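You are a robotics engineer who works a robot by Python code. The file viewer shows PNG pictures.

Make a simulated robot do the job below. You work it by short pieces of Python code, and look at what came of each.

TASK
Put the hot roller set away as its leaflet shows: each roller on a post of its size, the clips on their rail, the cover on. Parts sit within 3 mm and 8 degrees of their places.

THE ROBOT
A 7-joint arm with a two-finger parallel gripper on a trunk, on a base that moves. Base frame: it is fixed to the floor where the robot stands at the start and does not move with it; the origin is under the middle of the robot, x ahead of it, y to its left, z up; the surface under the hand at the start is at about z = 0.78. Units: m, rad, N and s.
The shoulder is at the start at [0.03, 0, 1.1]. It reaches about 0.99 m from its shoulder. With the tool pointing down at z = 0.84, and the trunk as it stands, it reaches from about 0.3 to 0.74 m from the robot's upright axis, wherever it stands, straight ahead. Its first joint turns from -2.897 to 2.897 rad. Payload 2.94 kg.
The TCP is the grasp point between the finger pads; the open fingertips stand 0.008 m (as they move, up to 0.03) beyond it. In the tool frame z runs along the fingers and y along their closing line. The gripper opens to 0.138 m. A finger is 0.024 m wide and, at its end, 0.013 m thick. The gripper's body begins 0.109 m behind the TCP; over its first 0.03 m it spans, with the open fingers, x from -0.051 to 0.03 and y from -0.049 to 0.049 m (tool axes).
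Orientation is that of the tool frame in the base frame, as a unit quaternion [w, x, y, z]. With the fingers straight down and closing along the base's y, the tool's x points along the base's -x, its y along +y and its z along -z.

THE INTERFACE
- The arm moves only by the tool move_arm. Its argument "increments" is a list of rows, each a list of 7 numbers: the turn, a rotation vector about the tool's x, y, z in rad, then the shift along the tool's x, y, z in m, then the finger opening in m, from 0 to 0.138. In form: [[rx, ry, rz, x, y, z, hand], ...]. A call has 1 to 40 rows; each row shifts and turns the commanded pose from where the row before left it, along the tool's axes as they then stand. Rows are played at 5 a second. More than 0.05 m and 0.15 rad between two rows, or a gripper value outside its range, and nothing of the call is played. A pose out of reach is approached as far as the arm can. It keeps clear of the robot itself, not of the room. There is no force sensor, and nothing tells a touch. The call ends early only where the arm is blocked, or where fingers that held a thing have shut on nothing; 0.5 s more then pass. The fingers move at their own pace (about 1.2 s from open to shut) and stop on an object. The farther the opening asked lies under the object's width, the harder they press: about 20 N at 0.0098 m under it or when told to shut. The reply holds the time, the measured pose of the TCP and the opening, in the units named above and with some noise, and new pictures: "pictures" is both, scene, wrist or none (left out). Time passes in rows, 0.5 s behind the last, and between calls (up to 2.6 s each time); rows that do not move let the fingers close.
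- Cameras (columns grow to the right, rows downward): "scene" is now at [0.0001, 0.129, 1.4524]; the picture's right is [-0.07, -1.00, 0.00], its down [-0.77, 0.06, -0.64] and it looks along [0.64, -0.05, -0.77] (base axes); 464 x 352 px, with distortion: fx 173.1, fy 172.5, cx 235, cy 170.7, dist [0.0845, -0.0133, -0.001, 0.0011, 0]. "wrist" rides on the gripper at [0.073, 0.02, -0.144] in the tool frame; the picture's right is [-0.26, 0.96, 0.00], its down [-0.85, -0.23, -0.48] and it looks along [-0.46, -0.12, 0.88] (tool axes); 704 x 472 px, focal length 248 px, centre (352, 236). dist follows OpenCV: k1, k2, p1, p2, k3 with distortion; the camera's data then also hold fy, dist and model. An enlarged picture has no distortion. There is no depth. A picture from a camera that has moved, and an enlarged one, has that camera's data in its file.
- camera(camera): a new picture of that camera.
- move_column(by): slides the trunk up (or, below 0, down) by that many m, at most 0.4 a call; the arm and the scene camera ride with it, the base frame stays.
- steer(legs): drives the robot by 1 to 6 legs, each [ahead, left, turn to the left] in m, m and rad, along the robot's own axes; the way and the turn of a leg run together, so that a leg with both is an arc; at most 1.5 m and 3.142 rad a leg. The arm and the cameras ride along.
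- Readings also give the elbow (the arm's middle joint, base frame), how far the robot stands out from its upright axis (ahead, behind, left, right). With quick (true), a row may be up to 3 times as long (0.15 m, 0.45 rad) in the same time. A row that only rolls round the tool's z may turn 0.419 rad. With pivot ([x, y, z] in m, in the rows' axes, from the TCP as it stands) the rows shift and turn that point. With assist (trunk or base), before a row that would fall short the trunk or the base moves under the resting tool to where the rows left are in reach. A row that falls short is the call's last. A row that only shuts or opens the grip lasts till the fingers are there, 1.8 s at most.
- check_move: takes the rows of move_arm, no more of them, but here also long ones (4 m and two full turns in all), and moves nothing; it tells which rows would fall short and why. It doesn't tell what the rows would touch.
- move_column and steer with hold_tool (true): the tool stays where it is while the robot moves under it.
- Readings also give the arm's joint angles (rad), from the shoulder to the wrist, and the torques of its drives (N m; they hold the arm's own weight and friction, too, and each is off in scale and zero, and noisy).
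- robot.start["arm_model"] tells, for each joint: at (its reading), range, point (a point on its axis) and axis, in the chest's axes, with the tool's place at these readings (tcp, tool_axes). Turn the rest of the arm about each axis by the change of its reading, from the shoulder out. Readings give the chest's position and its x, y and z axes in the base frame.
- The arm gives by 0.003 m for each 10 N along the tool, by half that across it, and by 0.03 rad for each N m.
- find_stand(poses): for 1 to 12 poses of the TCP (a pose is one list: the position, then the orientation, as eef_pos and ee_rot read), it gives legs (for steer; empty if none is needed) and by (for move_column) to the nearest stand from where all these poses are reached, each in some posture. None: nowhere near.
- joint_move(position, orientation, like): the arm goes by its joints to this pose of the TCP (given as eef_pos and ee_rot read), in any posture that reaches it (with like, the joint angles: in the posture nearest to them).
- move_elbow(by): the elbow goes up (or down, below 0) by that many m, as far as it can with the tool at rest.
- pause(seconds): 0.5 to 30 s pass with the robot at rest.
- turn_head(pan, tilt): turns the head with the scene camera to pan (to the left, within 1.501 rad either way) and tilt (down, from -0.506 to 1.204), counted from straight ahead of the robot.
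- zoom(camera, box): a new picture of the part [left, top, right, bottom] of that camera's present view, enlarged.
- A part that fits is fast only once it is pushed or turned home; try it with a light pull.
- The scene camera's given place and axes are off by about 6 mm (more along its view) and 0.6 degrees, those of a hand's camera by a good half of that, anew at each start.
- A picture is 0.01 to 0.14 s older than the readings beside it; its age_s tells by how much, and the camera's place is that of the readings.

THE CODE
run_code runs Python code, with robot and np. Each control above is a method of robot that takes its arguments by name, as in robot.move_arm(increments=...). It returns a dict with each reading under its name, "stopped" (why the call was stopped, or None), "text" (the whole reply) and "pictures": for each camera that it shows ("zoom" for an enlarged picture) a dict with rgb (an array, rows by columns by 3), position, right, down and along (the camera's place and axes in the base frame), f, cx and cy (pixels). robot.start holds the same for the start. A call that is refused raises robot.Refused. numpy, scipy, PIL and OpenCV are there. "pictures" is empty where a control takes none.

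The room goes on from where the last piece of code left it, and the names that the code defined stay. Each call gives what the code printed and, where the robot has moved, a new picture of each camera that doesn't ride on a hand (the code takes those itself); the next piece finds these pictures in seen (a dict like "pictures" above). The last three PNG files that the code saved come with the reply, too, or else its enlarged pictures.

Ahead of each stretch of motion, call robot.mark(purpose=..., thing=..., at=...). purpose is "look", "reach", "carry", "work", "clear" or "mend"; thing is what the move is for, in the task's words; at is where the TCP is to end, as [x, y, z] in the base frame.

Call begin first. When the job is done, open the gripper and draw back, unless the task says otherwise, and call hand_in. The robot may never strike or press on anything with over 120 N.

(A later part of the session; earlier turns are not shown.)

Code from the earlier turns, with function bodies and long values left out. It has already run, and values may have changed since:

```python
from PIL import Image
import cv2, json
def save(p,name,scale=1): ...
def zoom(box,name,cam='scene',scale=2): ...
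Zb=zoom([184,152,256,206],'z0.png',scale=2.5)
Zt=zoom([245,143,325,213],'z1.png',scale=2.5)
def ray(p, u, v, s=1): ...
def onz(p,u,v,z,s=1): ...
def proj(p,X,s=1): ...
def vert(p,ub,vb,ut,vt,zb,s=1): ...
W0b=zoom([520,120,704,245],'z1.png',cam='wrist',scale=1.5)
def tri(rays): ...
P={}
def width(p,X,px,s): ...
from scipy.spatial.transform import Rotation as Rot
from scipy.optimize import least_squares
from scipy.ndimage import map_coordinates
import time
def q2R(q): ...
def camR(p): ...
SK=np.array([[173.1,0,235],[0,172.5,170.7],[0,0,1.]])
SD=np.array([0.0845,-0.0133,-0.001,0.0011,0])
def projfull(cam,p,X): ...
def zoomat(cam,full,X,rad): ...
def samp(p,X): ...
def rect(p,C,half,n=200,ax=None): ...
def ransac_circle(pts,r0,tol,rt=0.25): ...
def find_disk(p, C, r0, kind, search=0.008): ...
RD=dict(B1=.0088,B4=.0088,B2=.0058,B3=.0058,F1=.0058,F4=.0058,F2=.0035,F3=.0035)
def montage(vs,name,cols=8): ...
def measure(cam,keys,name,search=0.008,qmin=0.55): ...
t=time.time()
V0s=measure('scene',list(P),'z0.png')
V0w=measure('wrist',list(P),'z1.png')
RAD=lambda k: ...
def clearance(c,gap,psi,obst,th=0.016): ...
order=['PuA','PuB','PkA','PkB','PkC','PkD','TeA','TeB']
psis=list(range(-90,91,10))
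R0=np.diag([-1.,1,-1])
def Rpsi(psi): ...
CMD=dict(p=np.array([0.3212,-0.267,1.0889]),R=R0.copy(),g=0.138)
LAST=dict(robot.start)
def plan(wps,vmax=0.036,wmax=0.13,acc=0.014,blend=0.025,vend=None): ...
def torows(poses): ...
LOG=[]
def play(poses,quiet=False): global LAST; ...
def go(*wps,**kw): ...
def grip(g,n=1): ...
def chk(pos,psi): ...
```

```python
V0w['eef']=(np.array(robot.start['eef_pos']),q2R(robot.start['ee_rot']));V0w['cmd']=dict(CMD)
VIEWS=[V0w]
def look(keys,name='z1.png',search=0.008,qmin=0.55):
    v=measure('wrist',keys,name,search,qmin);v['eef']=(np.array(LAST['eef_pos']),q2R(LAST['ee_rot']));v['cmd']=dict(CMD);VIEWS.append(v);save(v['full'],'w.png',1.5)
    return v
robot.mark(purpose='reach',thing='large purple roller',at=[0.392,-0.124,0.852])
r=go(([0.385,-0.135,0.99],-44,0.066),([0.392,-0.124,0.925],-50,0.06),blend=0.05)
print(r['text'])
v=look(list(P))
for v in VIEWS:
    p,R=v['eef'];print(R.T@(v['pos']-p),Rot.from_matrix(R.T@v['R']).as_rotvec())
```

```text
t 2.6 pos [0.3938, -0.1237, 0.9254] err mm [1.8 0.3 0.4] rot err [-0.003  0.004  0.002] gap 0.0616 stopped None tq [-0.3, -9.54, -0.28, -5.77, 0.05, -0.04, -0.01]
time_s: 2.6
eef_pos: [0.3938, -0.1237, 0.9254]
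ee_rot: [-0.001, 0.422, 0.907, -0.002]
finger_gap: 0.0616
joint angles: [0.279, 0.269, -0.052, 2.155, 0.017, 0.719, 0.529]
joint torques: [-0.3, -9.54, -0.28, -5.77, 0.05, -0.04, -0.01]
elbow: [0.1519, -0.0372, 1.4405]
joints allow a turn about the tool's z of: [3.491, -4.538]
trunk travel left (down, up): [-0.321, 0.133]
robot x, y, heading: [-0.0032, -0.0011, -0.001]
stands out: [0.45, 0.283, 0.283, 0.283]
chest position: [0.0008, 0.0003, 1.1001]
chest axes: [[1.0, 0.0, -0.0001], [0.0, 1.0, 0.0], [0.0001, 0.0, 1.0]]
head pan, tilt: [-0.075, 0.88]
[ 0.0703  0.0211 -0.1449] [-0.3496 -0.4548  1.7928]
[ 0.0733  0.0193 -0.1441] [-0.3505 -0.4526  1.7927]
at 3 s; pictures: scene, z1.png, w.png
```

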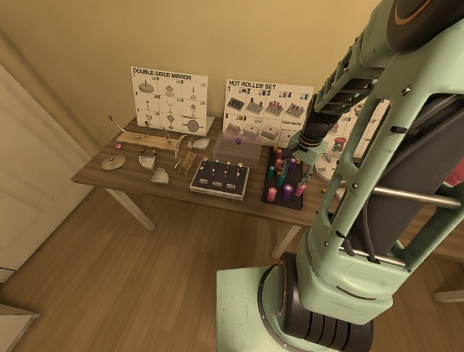

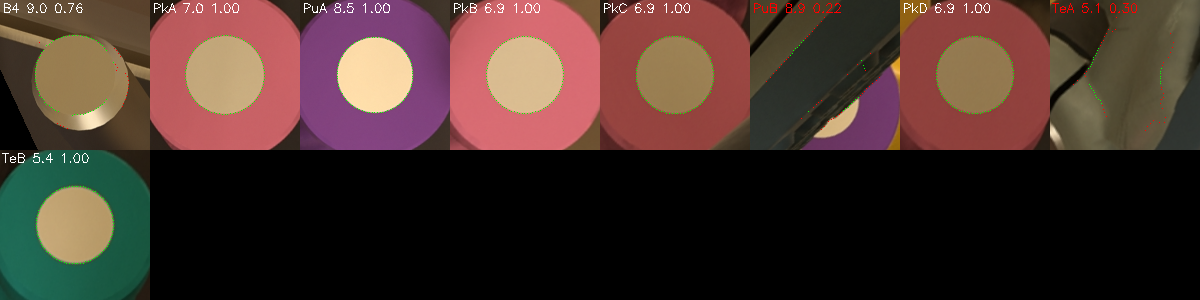

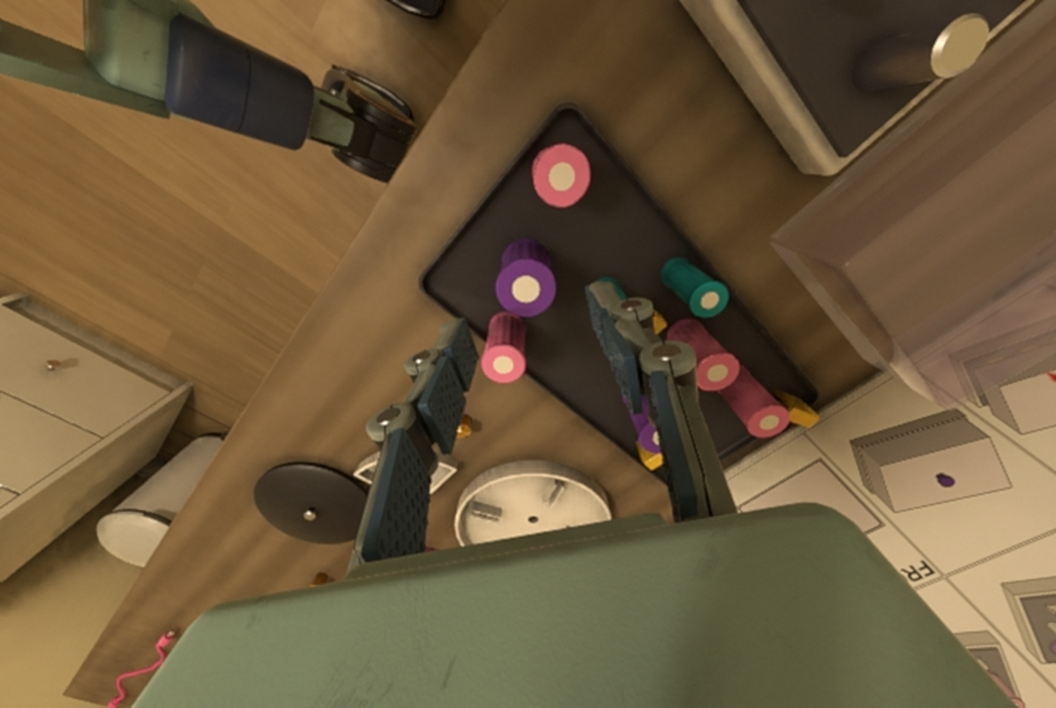

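```python
print(VIEWS[1]['pos'])
for i in range(3):
    p=robot.camera(camera='wrist')['pictures']['wrist'];print(p['position'],p['along'],p['right'],p['age_s'], CMD['R'].T@(p['position']-CMD['p']),Rot.from_matrix(CMD['R'].T@camR(p)).as_rotvec())
print({k:v for k,v in seen['scene'].items() if k!='rgb'})
Wf=zoom([260,150,460,310],'z0.png',cam='wrist',scale=1.5)
Sf=zoom([262,130,340,205],'z1.png',scale=2)
```

```text
[ 0.3619 -0.0548  1.0694]
[ 0.3619 -0.0548  1.0694] [ 0.2004 -0.4333 -0.8786] [ 0.9065  0.4223 -0.0016] 0.022 [ 0.0724  0.0214 -0.1444] [-0.3475 -0.456   1.7898]
[ 0.3619 -0.0548  1.0694] [ 0.2004 -0.4333 -0.8786] [ 0.9065  0.4223 -0.0016] 0.022 [ 0.0724  0.0214 -0.1444] [-0.3475 -0.456   1.7898]
[ 0.3619 -0.0548  1.0694] [ 0.2004 -0.4333 -0.8786] [ 0.9065  0.4223 -0.0016] 0.022 [ 0.0724  0.0214 -0.1444] [-0.3475 -0.456   1.7898]
{'position': array([0.0002, 0.129 , 1.4524]), 'right': array([-0.0745, -0.9972,  0.    ]), 'down': array([-0.7684,  0.0574, -0.6374]), 'along': array([ 0.6356, -0.0475, -0.7705]), 'f': 173.1, 'cx': 235.0, 'cy': 170.7, 'fy': 172.5, 'dist': array([ 0.0845, -0.0133, -0.001 ,  0.0011,  0.    ]), 'model': 'radial', 'age_s': 0.023}
at 3 s; pictures: z0.png, z1.png
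```

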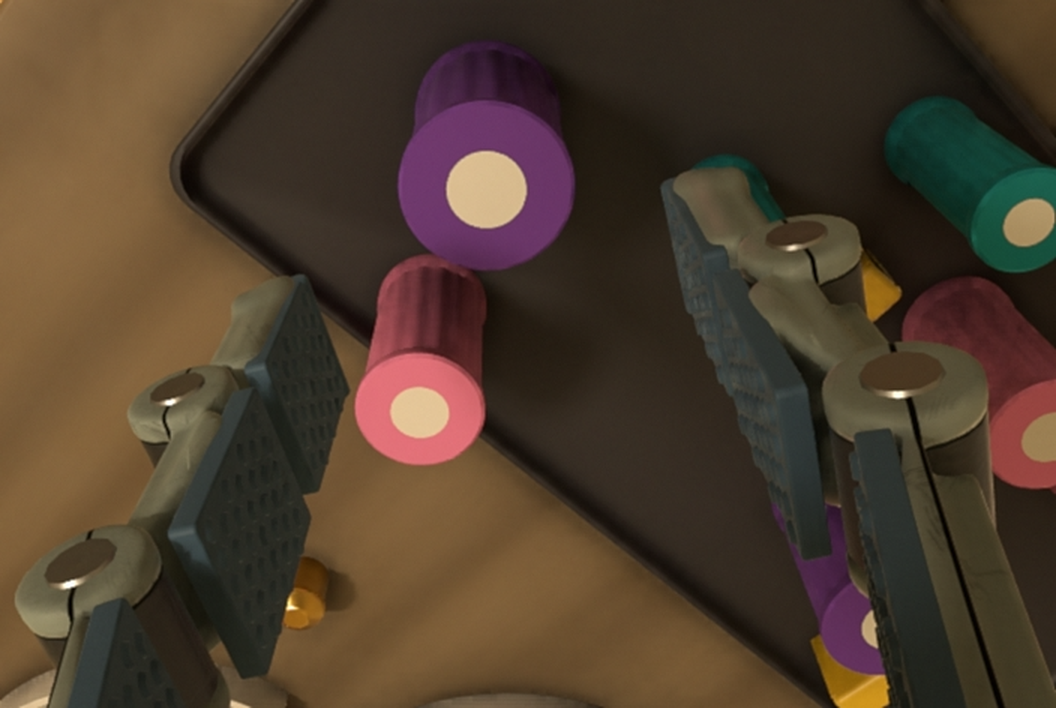

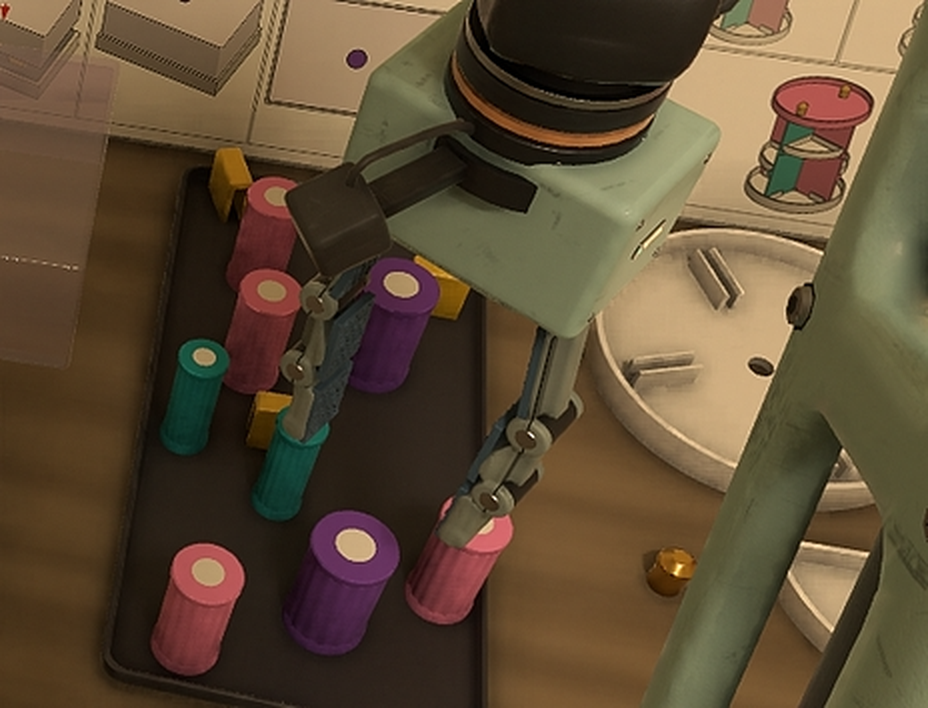

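```python
M0=np.array([0.073,0.02,-0.144]);MR0=Rot.from_rotvec([-0.350,-0.4537,1.7927]).as_matrix()
SV=[V0s]
def BA(views=None,sv=None,verbose=True):
    global MT,MR,SCN
    views=VIEWS if views is None else views; sv=SV if sv is None else sv
    keys=[k for k in P if any(k in v['obs'] for v in views+sv)];nk=len(keys);nv=len(views)
    def zi(k): return 2 if k[0]=='s' else (1 if k[0] in 'BF' else 0)
    x0=np.r_[np.zeros(12),0.845,0.861,0.875,np.concatenate([P[k][:2] for k in keys]),np.zeros(6*nv)]
    def unpack(x):
        pts={k:np.r_[x[15+2*i:17+2*i],x[12+zi(k)]] for i,k in enumerate(keys)}
        mt=M0+x[:3];mr=Rot.from_rotvec(x[3:6]).as_matrix()@MR0;cams=[]
        for i,v in enumerate(views):
            d=x[15+2*nk+6*i:21+2*nk+6*i];p=v['cmd']['p']+d[:3];R=Rot.from_rotvec(d[3:]).as_matrix()@v['cmd']['R']
            cams.append((p+R@mt,R@mr,p,R,d))
        return pts,mt,mr,cams
    def res(x,show=False):
        pts,mt,mr,cams=unpack(x);out=[x[:3]/0.0025,x[3:6]/0.005,x[6:9]/0.005,x[9:12]/0.008,(x[12:15]-x0[12:15])/0.02]
        for v,(cp,cR,p,R,d) in zip(views,cams):
            out+=[d[:3]/0.001,d[3:]/0.004,(p-v['eef'][0])/0.001,Rot.from_matrix(R@v['eef'][1].T).as_rotvec()/0.002];es=[]
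            for k,o in v['obs'].items():
                q=(pts[k]-cp)@cR;e=(q[:2]/q[2]-o)*q[2];out.append(e/(0.00025 if k[0] in 'BF' else 0.0001));es.append(np.linalg.norm(e))
            if show: print(' view',np.round(p,4),'dev',np.round(d*1000,1),'n',len(es),'max res mm',np.round(max(es+[0])*1000,2))
        for v in sv:
            cp=v['pos']+x[6:9];cR=Rot.from_rotvec(x[9:12]).as_matrix()@v['R']
            for k,o in v['obs'].items():
                q=(pts[k]-cp)@cR;e=(q[:2]/q[2]-o)*q[2];out.append(e/(0.0007 if k[0] in 'BF' else 0.0002))
        return np.concatenate(out)
    s=least_squares(res,x0,x_scale=0.001,loss='soft_l1',f_scale=2.5);x=s.x
    pts,MT,MR,cams=unpack(x);P.update(pts);SCN=x[6:12]
    for v,c in zip(views,cams): v['fit']=c
    if verbose:
        res(x,True);sd=np.sqrt(np.diag(np.linalg.inv(s.jac.T@s.jac)))
        print('cost',s.cost,'mount',np.round(x[:6]*1000,1),'sd',np.round(sd[:6]*1000,1),'scene',np.round(x[6:12]*1000,1),'z',x[12:15])
        print({k:np.round(P[k][:2],4).tolist() for k in keys})
BA()
def fixw(z,v): # wrist picture with fitted camera pose
    q=dict(z);q['position']=v['fit'][0];q['right'],q['down'],q['along']=v['fit'][1].T;return q
def toolw(z):
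    q=dict(z);q['position']=MT;q['right'],q['down'],q['along']=MR.T;return q
def fixs(z):
    q=dict(z);q['position']=z['position']+SCN[:3];q['right'],q['down'],q['along']=(Rot.from_rotvec(SCN[3:]).as_matrix()@camR(z)).T;return q
for zz in (0.022,0.026,0.03): print(zz,onz(toolw(Wf),304,274,zz,1.5),onz(toolw(Wf),350,388,zz,1.5),onz(toolw(Wf),659,183,zz,1.5))
```

```text
view [ 0.3209 -0.2671  1.0895] dev [-0.3 -0.1  0.6  0.1  0.8 -0.4] n 14 max res mm 0.03
 view [ 0.3928 -0.1237  0.9249] dev [ 0.8  0.3 -0.1 -1.9  3.1  2. ] n 7 max res mm 0.02
cost 8.097134909714413 mount [ 3.9 -0.9 -1.7 -0.1 -1.5 -1.1] sd [1.7 1.4 2.4 1.9 2.  3.7] scene [ 9.6 -1.3 -8.1 -3.1 10.6  0.3] z [0.8429 0.8647 0.875 ]
{'B1': [0.5582, 0.2206], 'B2': [0.5427, 0.1683], 'B3': [0.5276, 0.1163], 'B4': [0.5124, 0.0643], 'F1': [0.5061, 0.2358], 'F2': [0.4907, 0.1836], 'F3': [0.4755, 0.1316], 'F4': [0.4603, 0.0795], 'PkA': [0.3803, -0.0557], 'PuA': [0.3895, -0.123], 'PkB': [0.3984, -0.1802], 'PkC': [0.5402, -0.1214], 'PuB': [0.54, -0.1869], 'PkD': [0.6054, -0.1404], 'TeA': [0.4578, -0.1167], 'TeB': [0.5004, -0.0793]}
0.022 [ 0.0162 -0.0291  0.022 ] [-0.0062 -0.0287  0.022 ] [0.0162 0.0305 0.022 ]
0.026 [ 0.0147 -0.0303  0.026 ] [-0.0082 -0.0298  0.026 ] [0.0148 0.0308 0.026 ]
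0.03 [ 0.0133 -0.0314  0.03  ] [-0.0102 -0.031   0.03  ] [0.0133 0.031  0.03  ]
at 3 s; pictures: none, as the robot has not moved
```

```python
r=go(([0.390,-0.124,0.851],-50,0.058),vmax=0.025)
v=look([k for k in P if k[0] not in 'BF'])
r=grip(0.028)
BA()
Wf=zoom([260,150,460,310],'z0.png',cam='wrist',scale=1.5)
Sf=zoom([262,160,322,205],'z2.png',scale=2)
```

```text
t 4.1 pos [0.39, -0.1232, 0.8502] err mm [ 0.   0.8 -0.8] rot err [-0.003  0.004  0.002] gap 0.059 stopped None tq [-0.66, -9.94, -0.44, -4.29, 0.04, -0.06, 0.06]
t 4.8 pos [0.3901, -0.1231, 0.8501] err mm [ 0.1  0.9 -0.9] rot err [-0.003  0.004  0.002] gap 0.0369 stopped None tq [-0.46, -10.22, -0.54, -4.4, 0.0, 0.06, 0.0]
 view [ 0.321  -0.2671  1.0895] dev [-0.2 -0.1  0.6  0.1  0.7 -0.6] n 14 max res mm 0.03
 view [ 0.3932 -0.1237  0.925 ] dev [ 1.2  0.3  0.  -2.1  3.   1.8] n 7 max res mm 0.02
 view [ 0.3897 -0.1236  0.8505] dev [-0.3  0.4 -0.5 -2.   3.   1.7] n 6 max res mm 0.02
cost 9.391838115636743 mount [ 3.5 -1.2 -1.8 -0.1 -1.3 -0.9] sd [1.4 1.3 2.4 1.6 1.7 3.7] scene [10.4 -1.7 -8.4 -3.3 10.7 -0.2] z [0.8433 0.8651 0.875 ]
{'B1': [0.5584, 0.2197], 'B2': [0.543, 0.1675], 'B3': [0.5278, 0.1156], 'B4': [0.5126, 0.0636], 'F1': [0.5064, 0.235], 'F2': [0.491, 0.1828], 'F3': [0.4758, 0.1308], 'F4': [0.4606, 0.0788], 'PkA': [0.3807, -0.0562], 'PuA': [0.3899, -0.1234], 'PkB': [0.3987, -0.1806], 'PkC': [0.5403, -0.1219], 'PuB': [0.5402, -0.1873], 'PkD': [0.6055, -0.1409], 'TeA': [0.458, -0.1171], 'TeB': [0.5006, -0.0798]}
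at 5 s; pictures: scene, w.png, z0.png, z2.png
```

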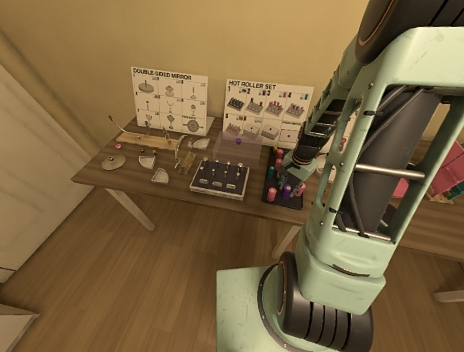

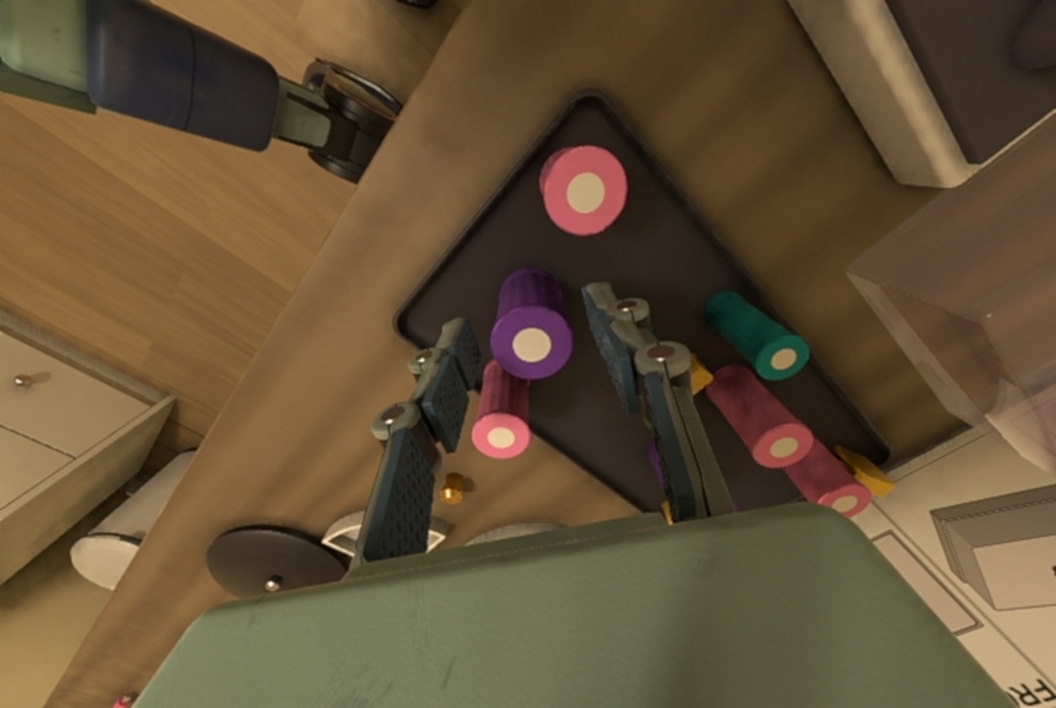

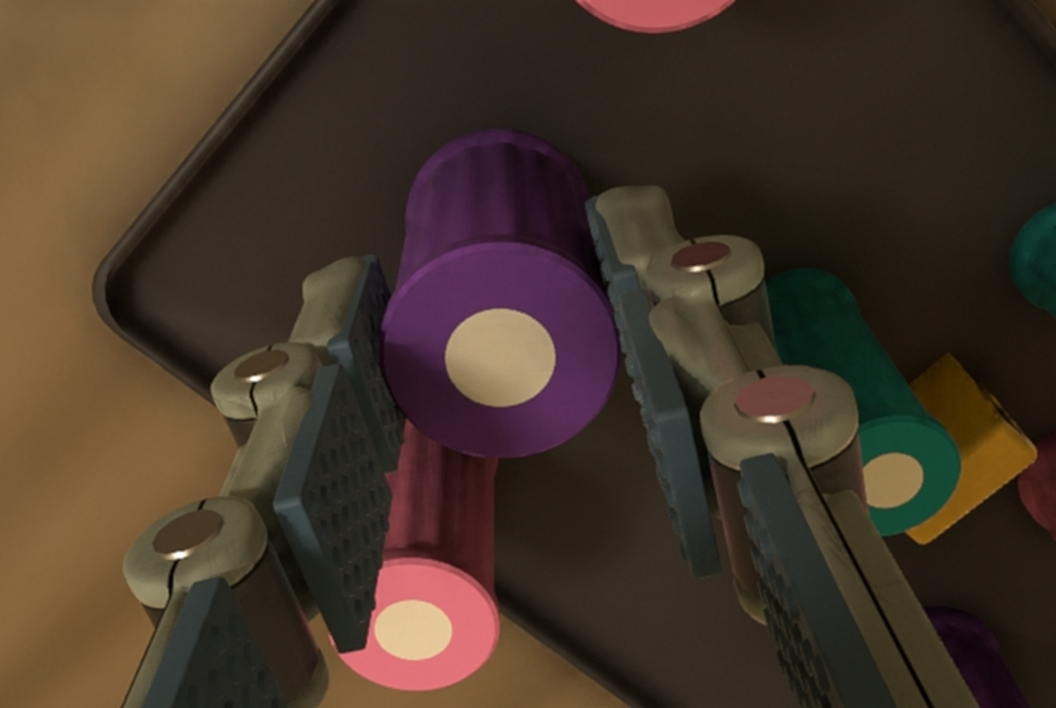

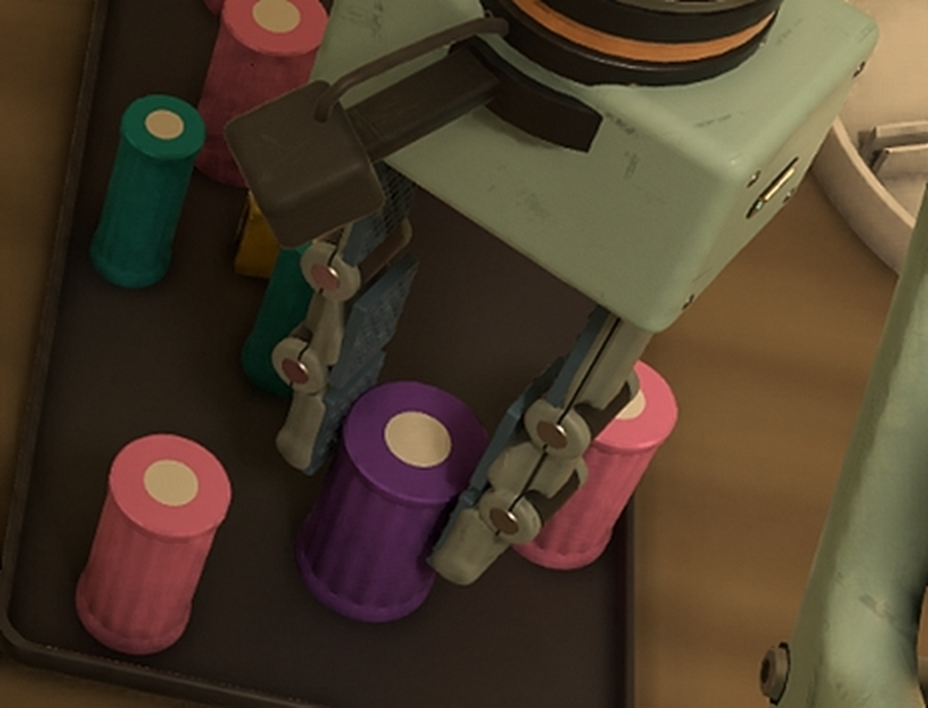

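```python
RD.update({k:{'Pu':.0085,'Pk':.00693,'Te':.0054}[k[:2]] for k in P if k[0] in 'PT'})
HR=0.061
def chroma(S,kind):
    S=S+1;t=S.sum(-1)
    if kind=='Pu': return (S[...,2]-S[...,1])/t
    if kind=='Pk': return (S[...,0]+S[...,2]-2*S[...,1])/t
    return (S[...,1]-S[...,0])/t
def inhand(k,ztop,rb=None,name='z0.png'):
    z=toolw(robot.zoom(camera='wrist',box=[285,168,425,262])['pictures']['zoom'])
    o=find_disk(z,[0,0,ztop],RD[k],'dot',0.006)
    c=np.array([o['c'][0],o['c'][1],ztop+HR]);r0=RAD(k)-0.0005
    a0=np.arctan2(MT[1],MT[0]);th=a0+np.radians(np.linspace(-68,68,60));dirs=np.c_[np.cos(th),np.sin(th),0*th]
    for it,wd in enumerate((0.005,0.002)):
        rs=np.linspace(r0-wd,r0+wd,81);S=chroma(samp(z,c+dirs[:,None,:]*rs[None,:,None]),k[:2])
        from scipy.ndimage import gaussian_filter1d
        G=gaussian_filter1d(S,0.00025/(rs[1]-rs[0]),axis=1,order=1);pts=dirs[:,:2]*rs[G.argmin(1)][:,None]
        s=least_squares(lambda x:np.r_[(np.linalg.norm(pts-x[:2],axis=1)-x[2])/1e-4,0 if rb is None else (x[2]-rb)/1e-6],[0,0,rb or r0],loss='cauchy',x_scale=1e-3).x if it else np.r_[least_squares(lambda x:(np.linalg.norm(pts-x,axis=1)-r0)/3e-4,[0,0],loss='soft_l1',x_scale=1e-3).x,r0]
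        X=c+np.c_[pts,np.zeros(len(pts))];c=c+[s[0],s[1],0]
    im=z['rgb'].copy()
    for u,v in proj(z,X): cv2.circle(im,(int(round(u)),int(round(v))),0,(0,255,0),1)
    save(im,name)
    print('in hand: top',np.round(o['c']*1000,2),'dot r',round(o['r']*1000,2),'q',o['q'],'bottom',np.round(c*1000,2),'rb',round(s[2]*1000,2))
    return o['c'],c,s[2]
ZT=VIEWS[-1]['fit'][2][2]-P['PuA'][2]
ref=inhand('PuA',ZT)
vf=VIEWS[-1]['fit'];print('before closing, in tool:',vf[3].T@(P['PuA']-vf[2]),vf[3].T@(P['PuA']-[0,0,HR]-vf[2]))
TRAY=['PuB','PkA','PkB','PkC','PkD','TeA','TeB'];POSTS=['B1','B2','B3','B4','F1','F2','F3','F4']
robot.mark(purpose='carry',thing='large purple roller',at=[0.559,0.220,0.884])
r=go(([0.390,-0.124,0.955],-50,None),([0.548,0.198,0.965],-33,None),([0.559,0.220,0.948],-32,None),blend=0.035)
v=look(POSTS+TRAY,qmin=0.45)
BA()
now=inhand('PuA',ZT,ref[2])
```

```text
in hand: top [-0.43 -0.34  7.2 ] dot r 8.64 q 1.0 bottom [-0.07 -0.08 68.2 ] rb 19.14
before closing, in tool: [0.     0.0003 0.0072] [-0.      0.0005  0.0682]
t 8.6 pos [0.559, 0.2194, 0.9473] err mm [ 0.  -0.6 -0.7] rot err [ 0.001  0.002 -0.001] gap 0.0369 stopped None tq [-0.19, -14.72, 0.82, -7.86, 0.02, -0.03, 0.0]
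 view [ 0.321  -0.2671  1.0894] dev [-0.2 -0.1  0.5 -0.2  0.8 -0.8] n 14 max res mm 0.05
 view [ 0.3933 -0.1238  0.9251] dev [ 1.3  0.2  0.1 -2.2  2.6  1.8] n 7 max res mm 0.01
 view [ 0.3898 -0.1237  0.8506] dev [-0.2  0.3 -0.4 -2.   2.6  1.7] n 6 max res mm 0.02
 view [0.5588 0.2199 0.9475] dev [-0.2 -0.1 -0.5  0.4  2.1 -0.9] n 14 max res mm 0.05
cost 10.58316025499796 mount [ 3.1 -0.4 -1.9  0.2 -1.5  2.1] sd [1.1 1.1 2.5 1.2 1.1 1.9] scene [12.1 -1.1 -9.1 -3.3 10.1 -3. ] z [0.8438 0.8655 0.875 ]
{'B1': [0.5599, 0.2186], 'B2': [0.5444, 0.1666], 'B3': [0.529, 0.1148], 'B4': [0.5137, 0.0629], 'F1': [0.5079, 0.2339], 'F2': [0.4925, 0.182], 'F3': [0.4772, 0.1302], 'F4': [0.4618, 0.0783], 'PkA': [0.3816, -0.0563], 'PuA': [0.3906, -0.1234], 'PkB': [0.3993, -0.1806], 'PkC': [0.5409, -0.1224], 'PuB': [0.5405, -0.1877], 'PkD': [0.6059, -0.1415], 'TeA': [0.4586, -0.1173], 'TeB': [0.5013, -0.0802]}
in hand: top [-0.9   0.13  7.2 ] dot r 8.66 q 1.0 bottom [-0.43  0.4  68.2 ] rb 19.14
at 9 s; pictures: scene, z1.png, w.png, z0.png
```

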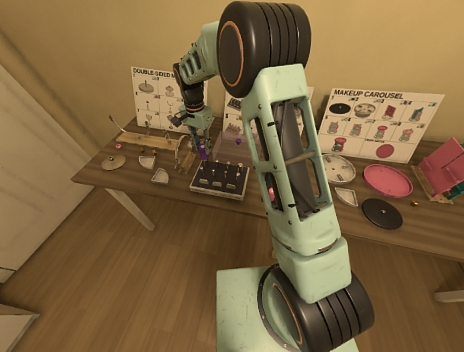

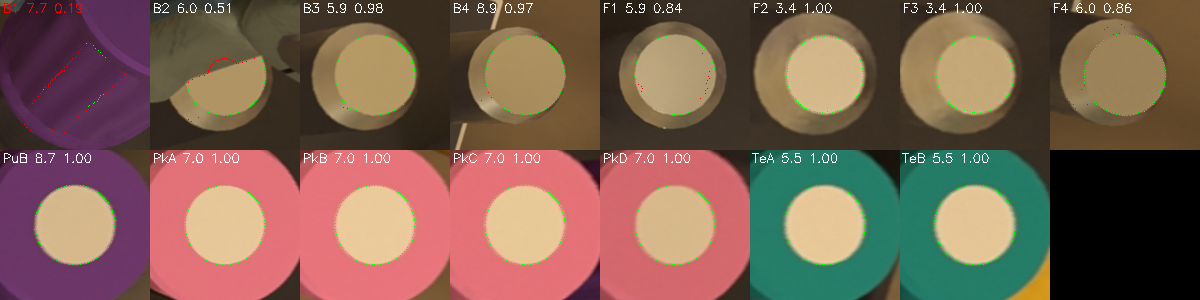

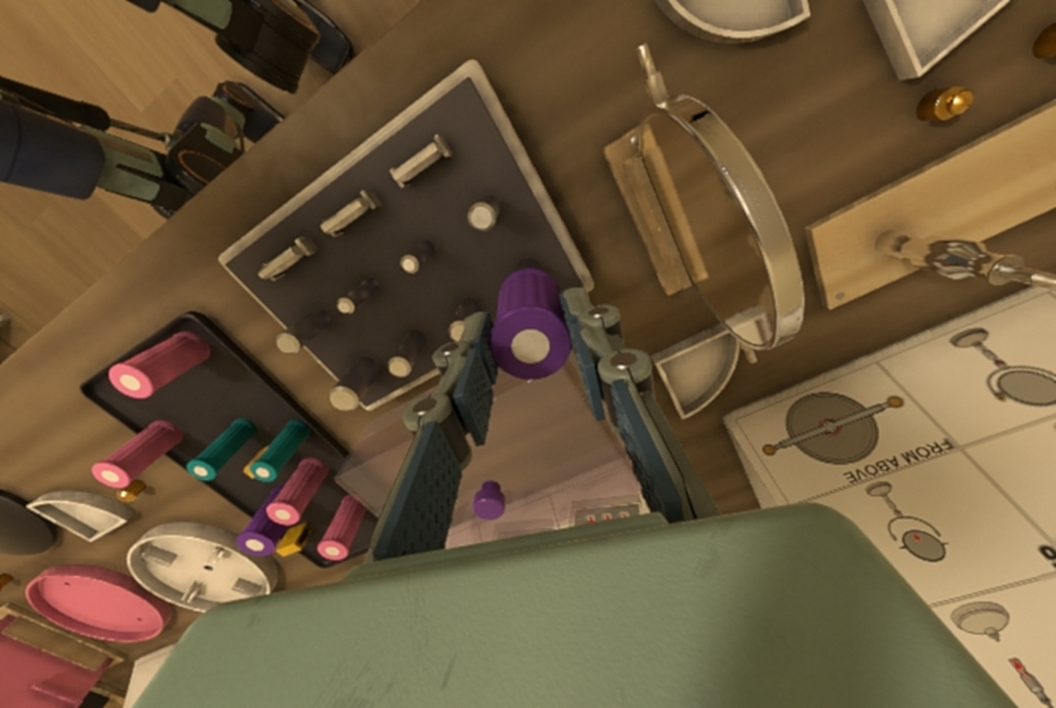

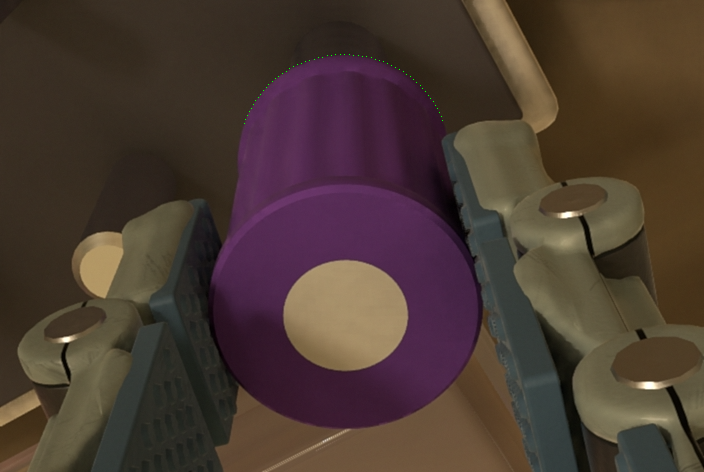

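```python
vf=VIEWS[-1]['fit'];Bw=vf[2]+vf[3]@now[1];print('bottom',Bw,'post',P['B1'],'corr mm',(P['B1']-Bw)*1000)
Wfull=fixw(VIEWS[-1]['full'],VIEWS[-1])
S1=zoom([160,120,232,190],'z1.png',scale=2)
W3b=fixw(zoom([140,30,400,280],'z0.png',cam='wrist',scale=2),VIEWS[-1])
W3r=[fixw(zoom(b,'tmp.png',cam='wrist'),VIEWS[-1]) for b in ([221,68,339,146],[174,103,292,181],[132,133,250,211])]
W3c=fixw(zoom([215,230,420,380],'z2.png',cam='wrist',scale=1.5),VIEWS[-1])
import os;os.remove('tmp.png')
print('deck FR',tri([ray(fixs(Zb),930,693,2.5),ray(fixw(W0b,VIEWS[0]),275,115,1.5)]))
```

```text
bottom [0.5592 0.22   0.8793] post [0.5599 0.2186 0.8655] corr mm [  0.6093  -1.4382 -13.786 ]
deck FR (array([0.3883, 0.0676, 0.8167]), [0.0005041116829904078, 0.0005041116829905954])
at 9 s; pictures: z1.png, z0.png, z2.png
```

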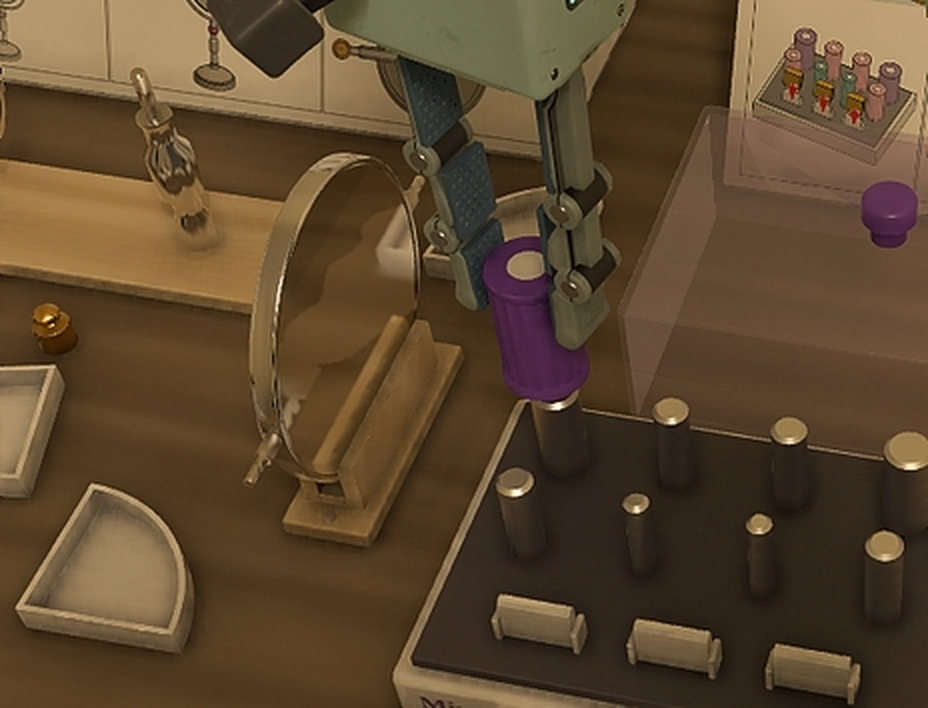

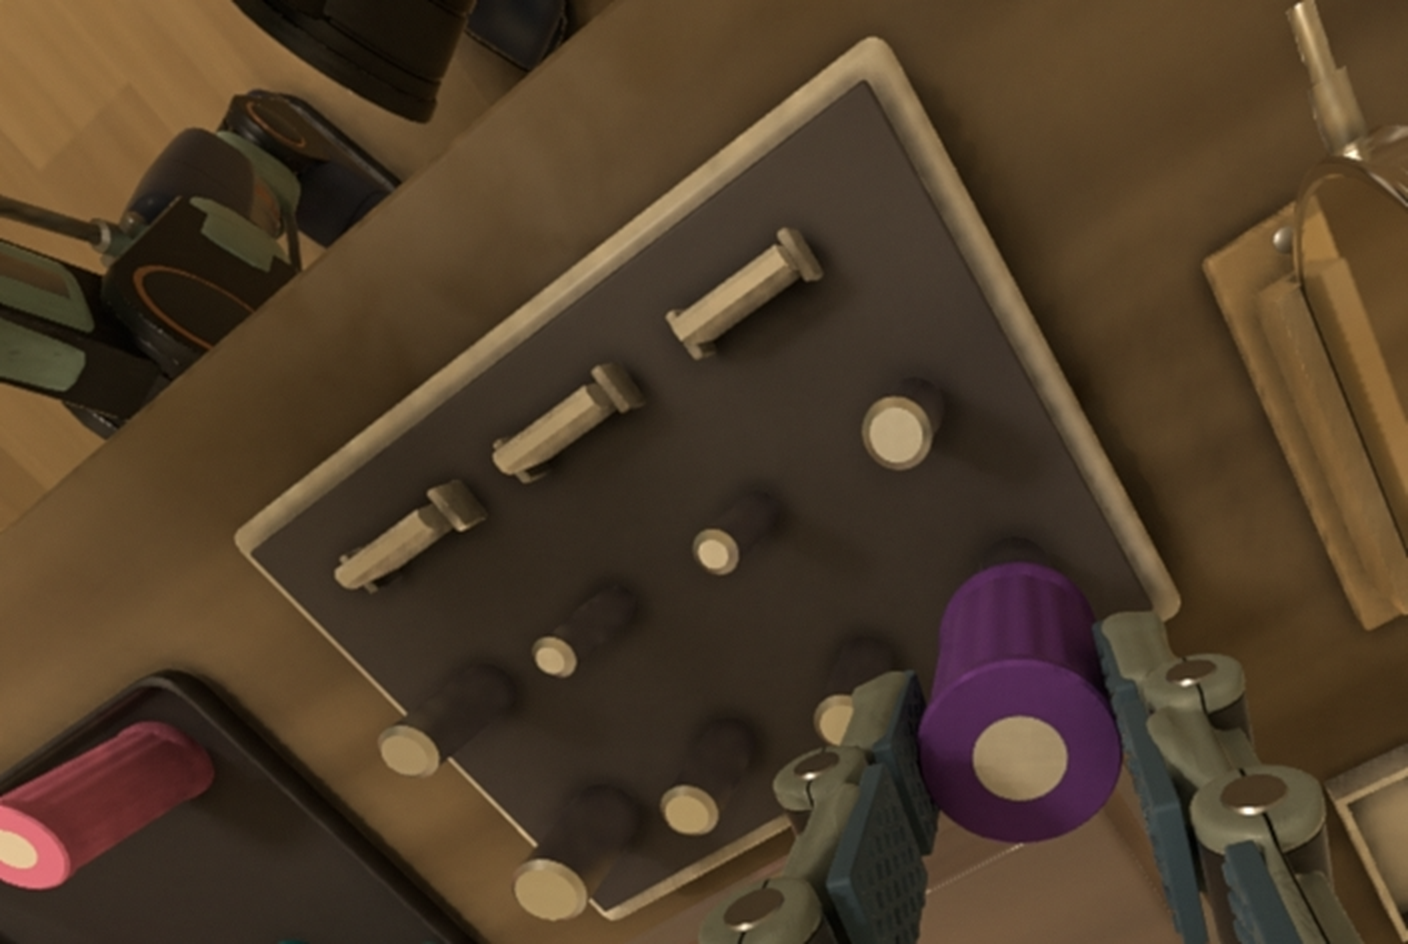

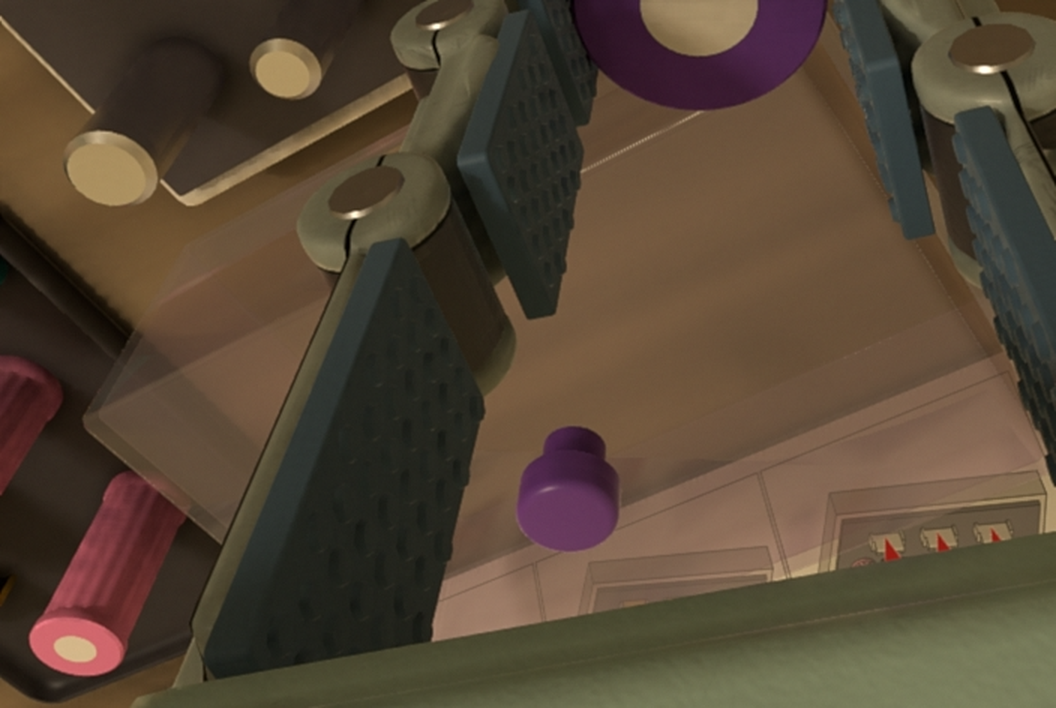

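```python
print('deck FL',tri([ray(fixs(Zb),115,541,2.5),ray(W3b,864,80,2)]))
print('deck FR',tri([ray(fixs(Zb),930,693,2.5),ray(W3b,252,553,2),ray(fixw(W0b,VIEWS[0]),275,115,1.5)]))
print('deck BR',tri([ray(fixs(Zb),1024,253,2.5),ray(W3b,609,909,2)]))
print('roller',vert(fixs(Zt),405,698,433,603,0.783,2.5))
xy=CMD['p'][:2]+(P['B1']-Bw)[:2]
r=go(([*xy,0.940],None,None,0.008),([*xy,0.922],None,None,0.007),blend=0.002)
now=inhand('PuA',ZT,ref[2])
S1=zoom([180,135,232,180],'z1.png',scale=2)
```

```text
deck FL (array([0.4518, 0.2819, 0.8177]), [0.00013169369987175964, 0.00013169369987183803])
deck FR (array([0.3885, 0.068 , 0.816 ]), [0.0007256726498492806, 0.0004074553104337655, 0.0004527807587083803])
deck BR (array([0.5358, 0.0252, 0.8154]), [0.000541850331708761, 0.0005418503317088011])
roller (array([ 0.3816, -0.057 ,  0.783 ]), array([ 0.3819, -0.0564,  0.843 ]))
t 10.0 pos [0.5592, 0.2177, 0.9225] err mm [-0.4 -0.9  0.5] rot err [ 0.001  0.002 -0.001] gap 0.0369 stopped None tq [-0.39, -15.23, 1.09, -7.85, 0.05, 0.13, 0.0]
in hand: top [-1.01  0.15  7.2 ] dot r 8.65 q 1.0 bottom [-0.24  0.33 68.2 ] rb 19.14
at 10 s; pictures: scene, z0.png, z1.png
```

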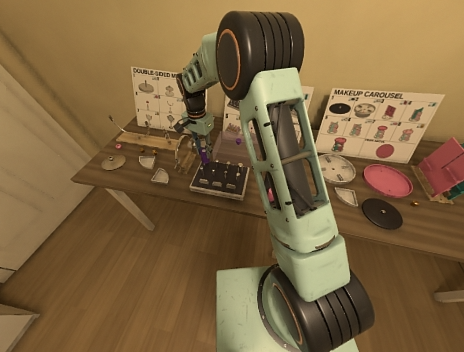

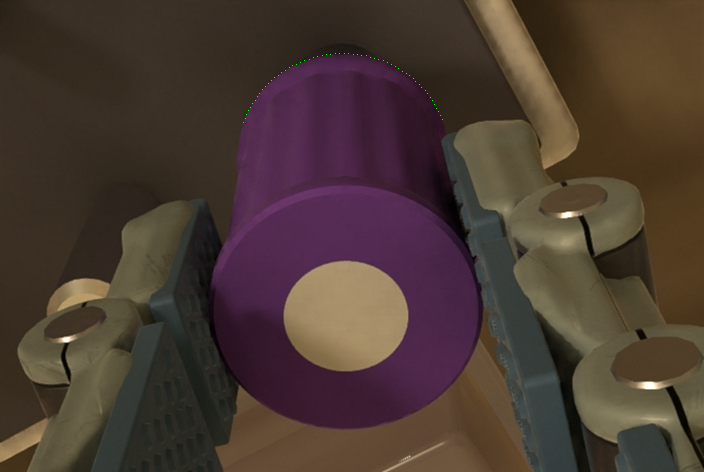

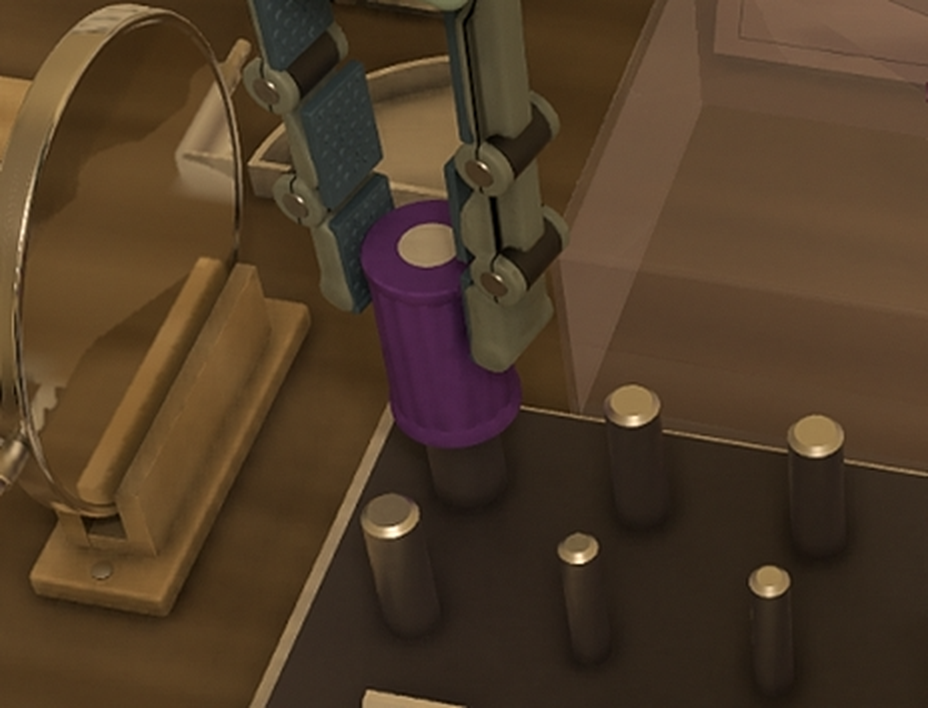

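```python
r=go(([xy[0]+0.0003,xy[1]+0.0004,0.8825],None,None,0.012))
v=look(POSTS[1:]+TRAY,qmin=0.5,search=0.004)
BA()
now=inhand('PuA',ZT,ref[2]);vf=VIEWS[-1]['fit'];print('top',vf[2]+vf[3]@now[0],'bottom',vf[2]+vf[3]@now[1])
S1=zoom([180,135,232,180],'z1.png',scale=2)
```

```text
t 11.1 pos [0.5602, 0.218, 0.8865] err mm [ 0.3 -1.   4. ] rot err [-0.001  0.002 -0.003] gap 0.0369 stopped None tq [-0.89, -12.97, 0.66, -7.73, -0.03, -1.51, 0.04]
 view [ 0.321  -0.2671  1.0894] dev [-0.2 -0.1  0.5 -0.1  0.9 -0.9] n 14 max res mm 0.09
 view [ 0.3933 -0.1238  0.9249] dev [ 1.3  0.2 -0.1 -2.3  2.4  1.6] n 7 max res mm 0.02
 view [ 0.3898 -0.1238  0.8504] dev [-0.2  0.2 -0.6 -2.   2.4  1.5] n 6 max res mm 0.02
 view [0.559  0.2198 0.9472] dev [-0.  -0.2 -0.8  0.6  1.7 -0.9] n 14 max res mm 0.07
 view [0.5599 0.2186 0.886 ] dev [-0.  -0.3  3.5 -1.5  2.9 -1.8] n 12 max res mm 0.18
cost 17.12006177961016 mount [ 3.1 -0.3 -1.9  0.7 -1.4  2.4] sd [1.  1.  2.5 1.  1.  1.6] scene [12.2 -0.7 -9.3 -3.5 10.1 -3.4] z [0.8435 0.8652 0.875 ]
{'B1': [0.56, 0.2184], 'B2': [0.5445, 0.1665], 'B3': [0.5292, 0.1147], 'B4': [0.5138, 0.0629], 'F1': [0.5081, 0.2338], 'F2': [0.4927, 0.1819], 'F3': [0.4773, 0.1301], 'F4': [0.4619, 0.0783], 'PkA': [0.3817, -0.0563], 'PuA': [0.3906, -0.1234], 'PkB': [0.3993, -0.1806], 'PkC': [0.5409, -0.1225], 'PuB': [0.5406, -0.1878], 'PkD': [0.606, -0.1417], 'TeA': [0.4587, -0.1174], 'TeB': [0.5013, -0.0803]}
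in hand: top [-1.    0.18  7.2 ] dot r 8.65 q 1.0 bottom [-0.4   0.31 68.2 ] rb 19.14
top [0.5608 0.2183 0.8788] bottom [0.5602 0.2186 0.8178]
at 11 s; pictures: scene, w.png, z0.png, z1.png
```

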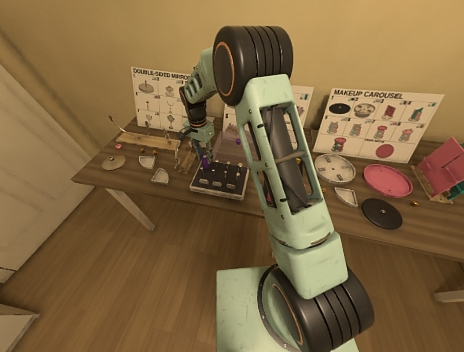

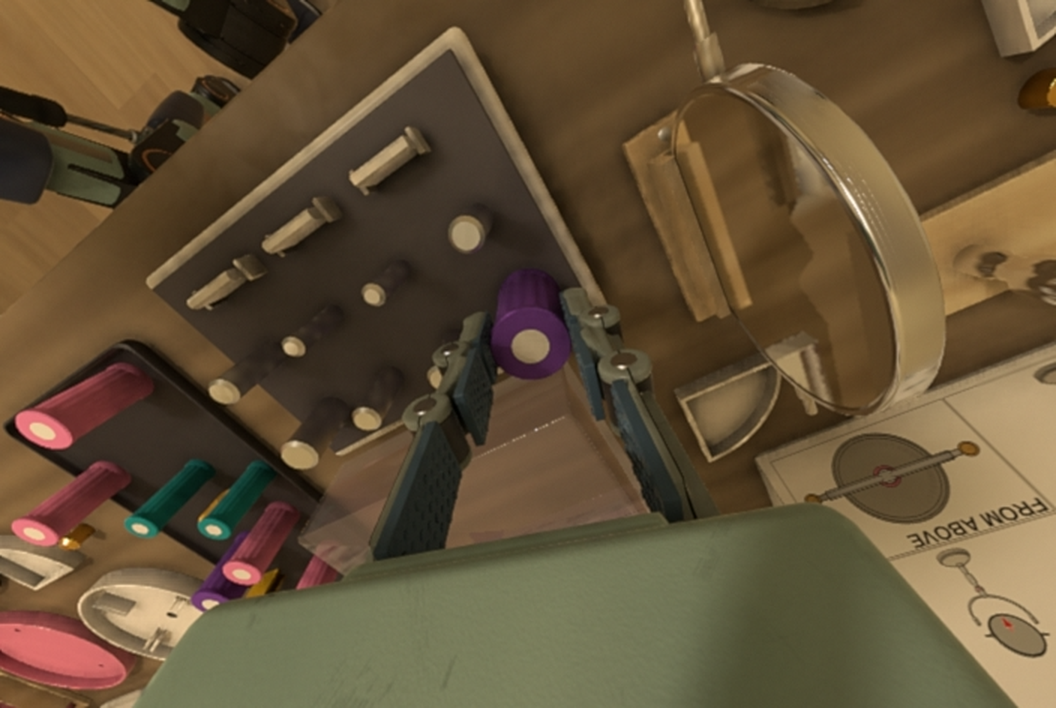

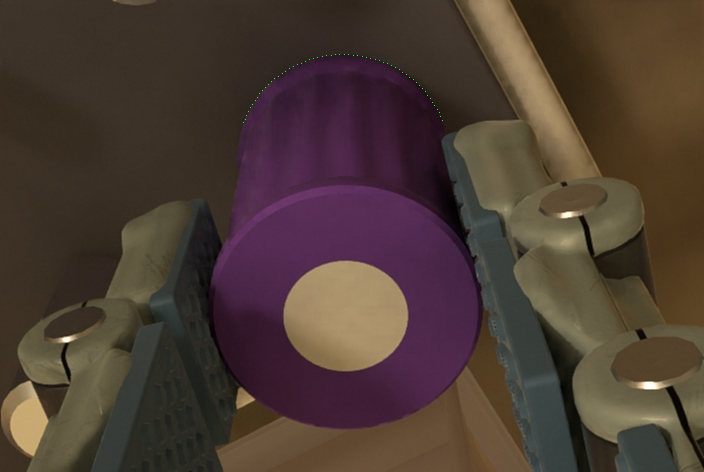

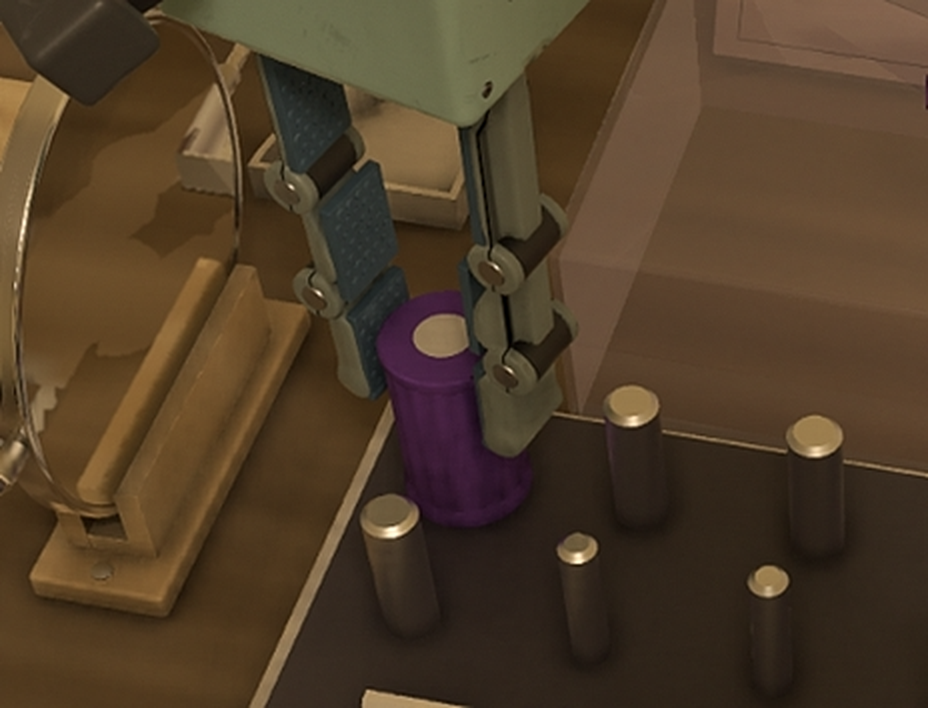

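```python
def circ(c,r,n=48): 
    th=np.linspace(0,2*np.pi,n,endpoint=False);return np.array(c)+r*np.c_[np.cos(th),np.sin(th),0*th]
def overlay(p,sets,name,s=2,gain=1.0):
    im=cv2.resize(np.clip(p['rgb']*float(gain),0,255).astype(np.uint8),None,fx=s,fy=s,interpolation=cv2.INTER_CUBIC)
    for X,col in sets:
        for u,v in proj(p,np.atleast_2d(X),s):
            if abs(u)<1e4 and abs(v)<1e4: cv2.circle(im,(int(round(u)),int(round(v))),1,col,-1)
    save(im,name)
S2=fixs(zoom([188,150,232,182],'z1.png'))
overlay(S2,[(circ([0.5602,0.2186,0.8172],0.0192),(0,255,0)),(circ([0.5608,0.2183,0.8788],0.0086),(0,255,0))]+[(circ([*P[k][:2],0.8172],r,20),(255,255,0)) for k,r in (('F1',.0085),('B2',.0085),('F2',.006),('B3',.0085))],'z1.png',2.5,1.8)
W4b=fixw(zoom([85,10,400,320],'z0.png',cam='wrist',scale=2),VIEWS[-1])
W4r=[fixw(zoomat('wrist',VIEWS[-1]['full'],X,0.022),VIEWS[-1]) for X in ([.459,.225,.83],[.443,.169,.83],[.427,.114,.83])]
```

```text
at 11 s; pictures: z1.png, z0.png
```

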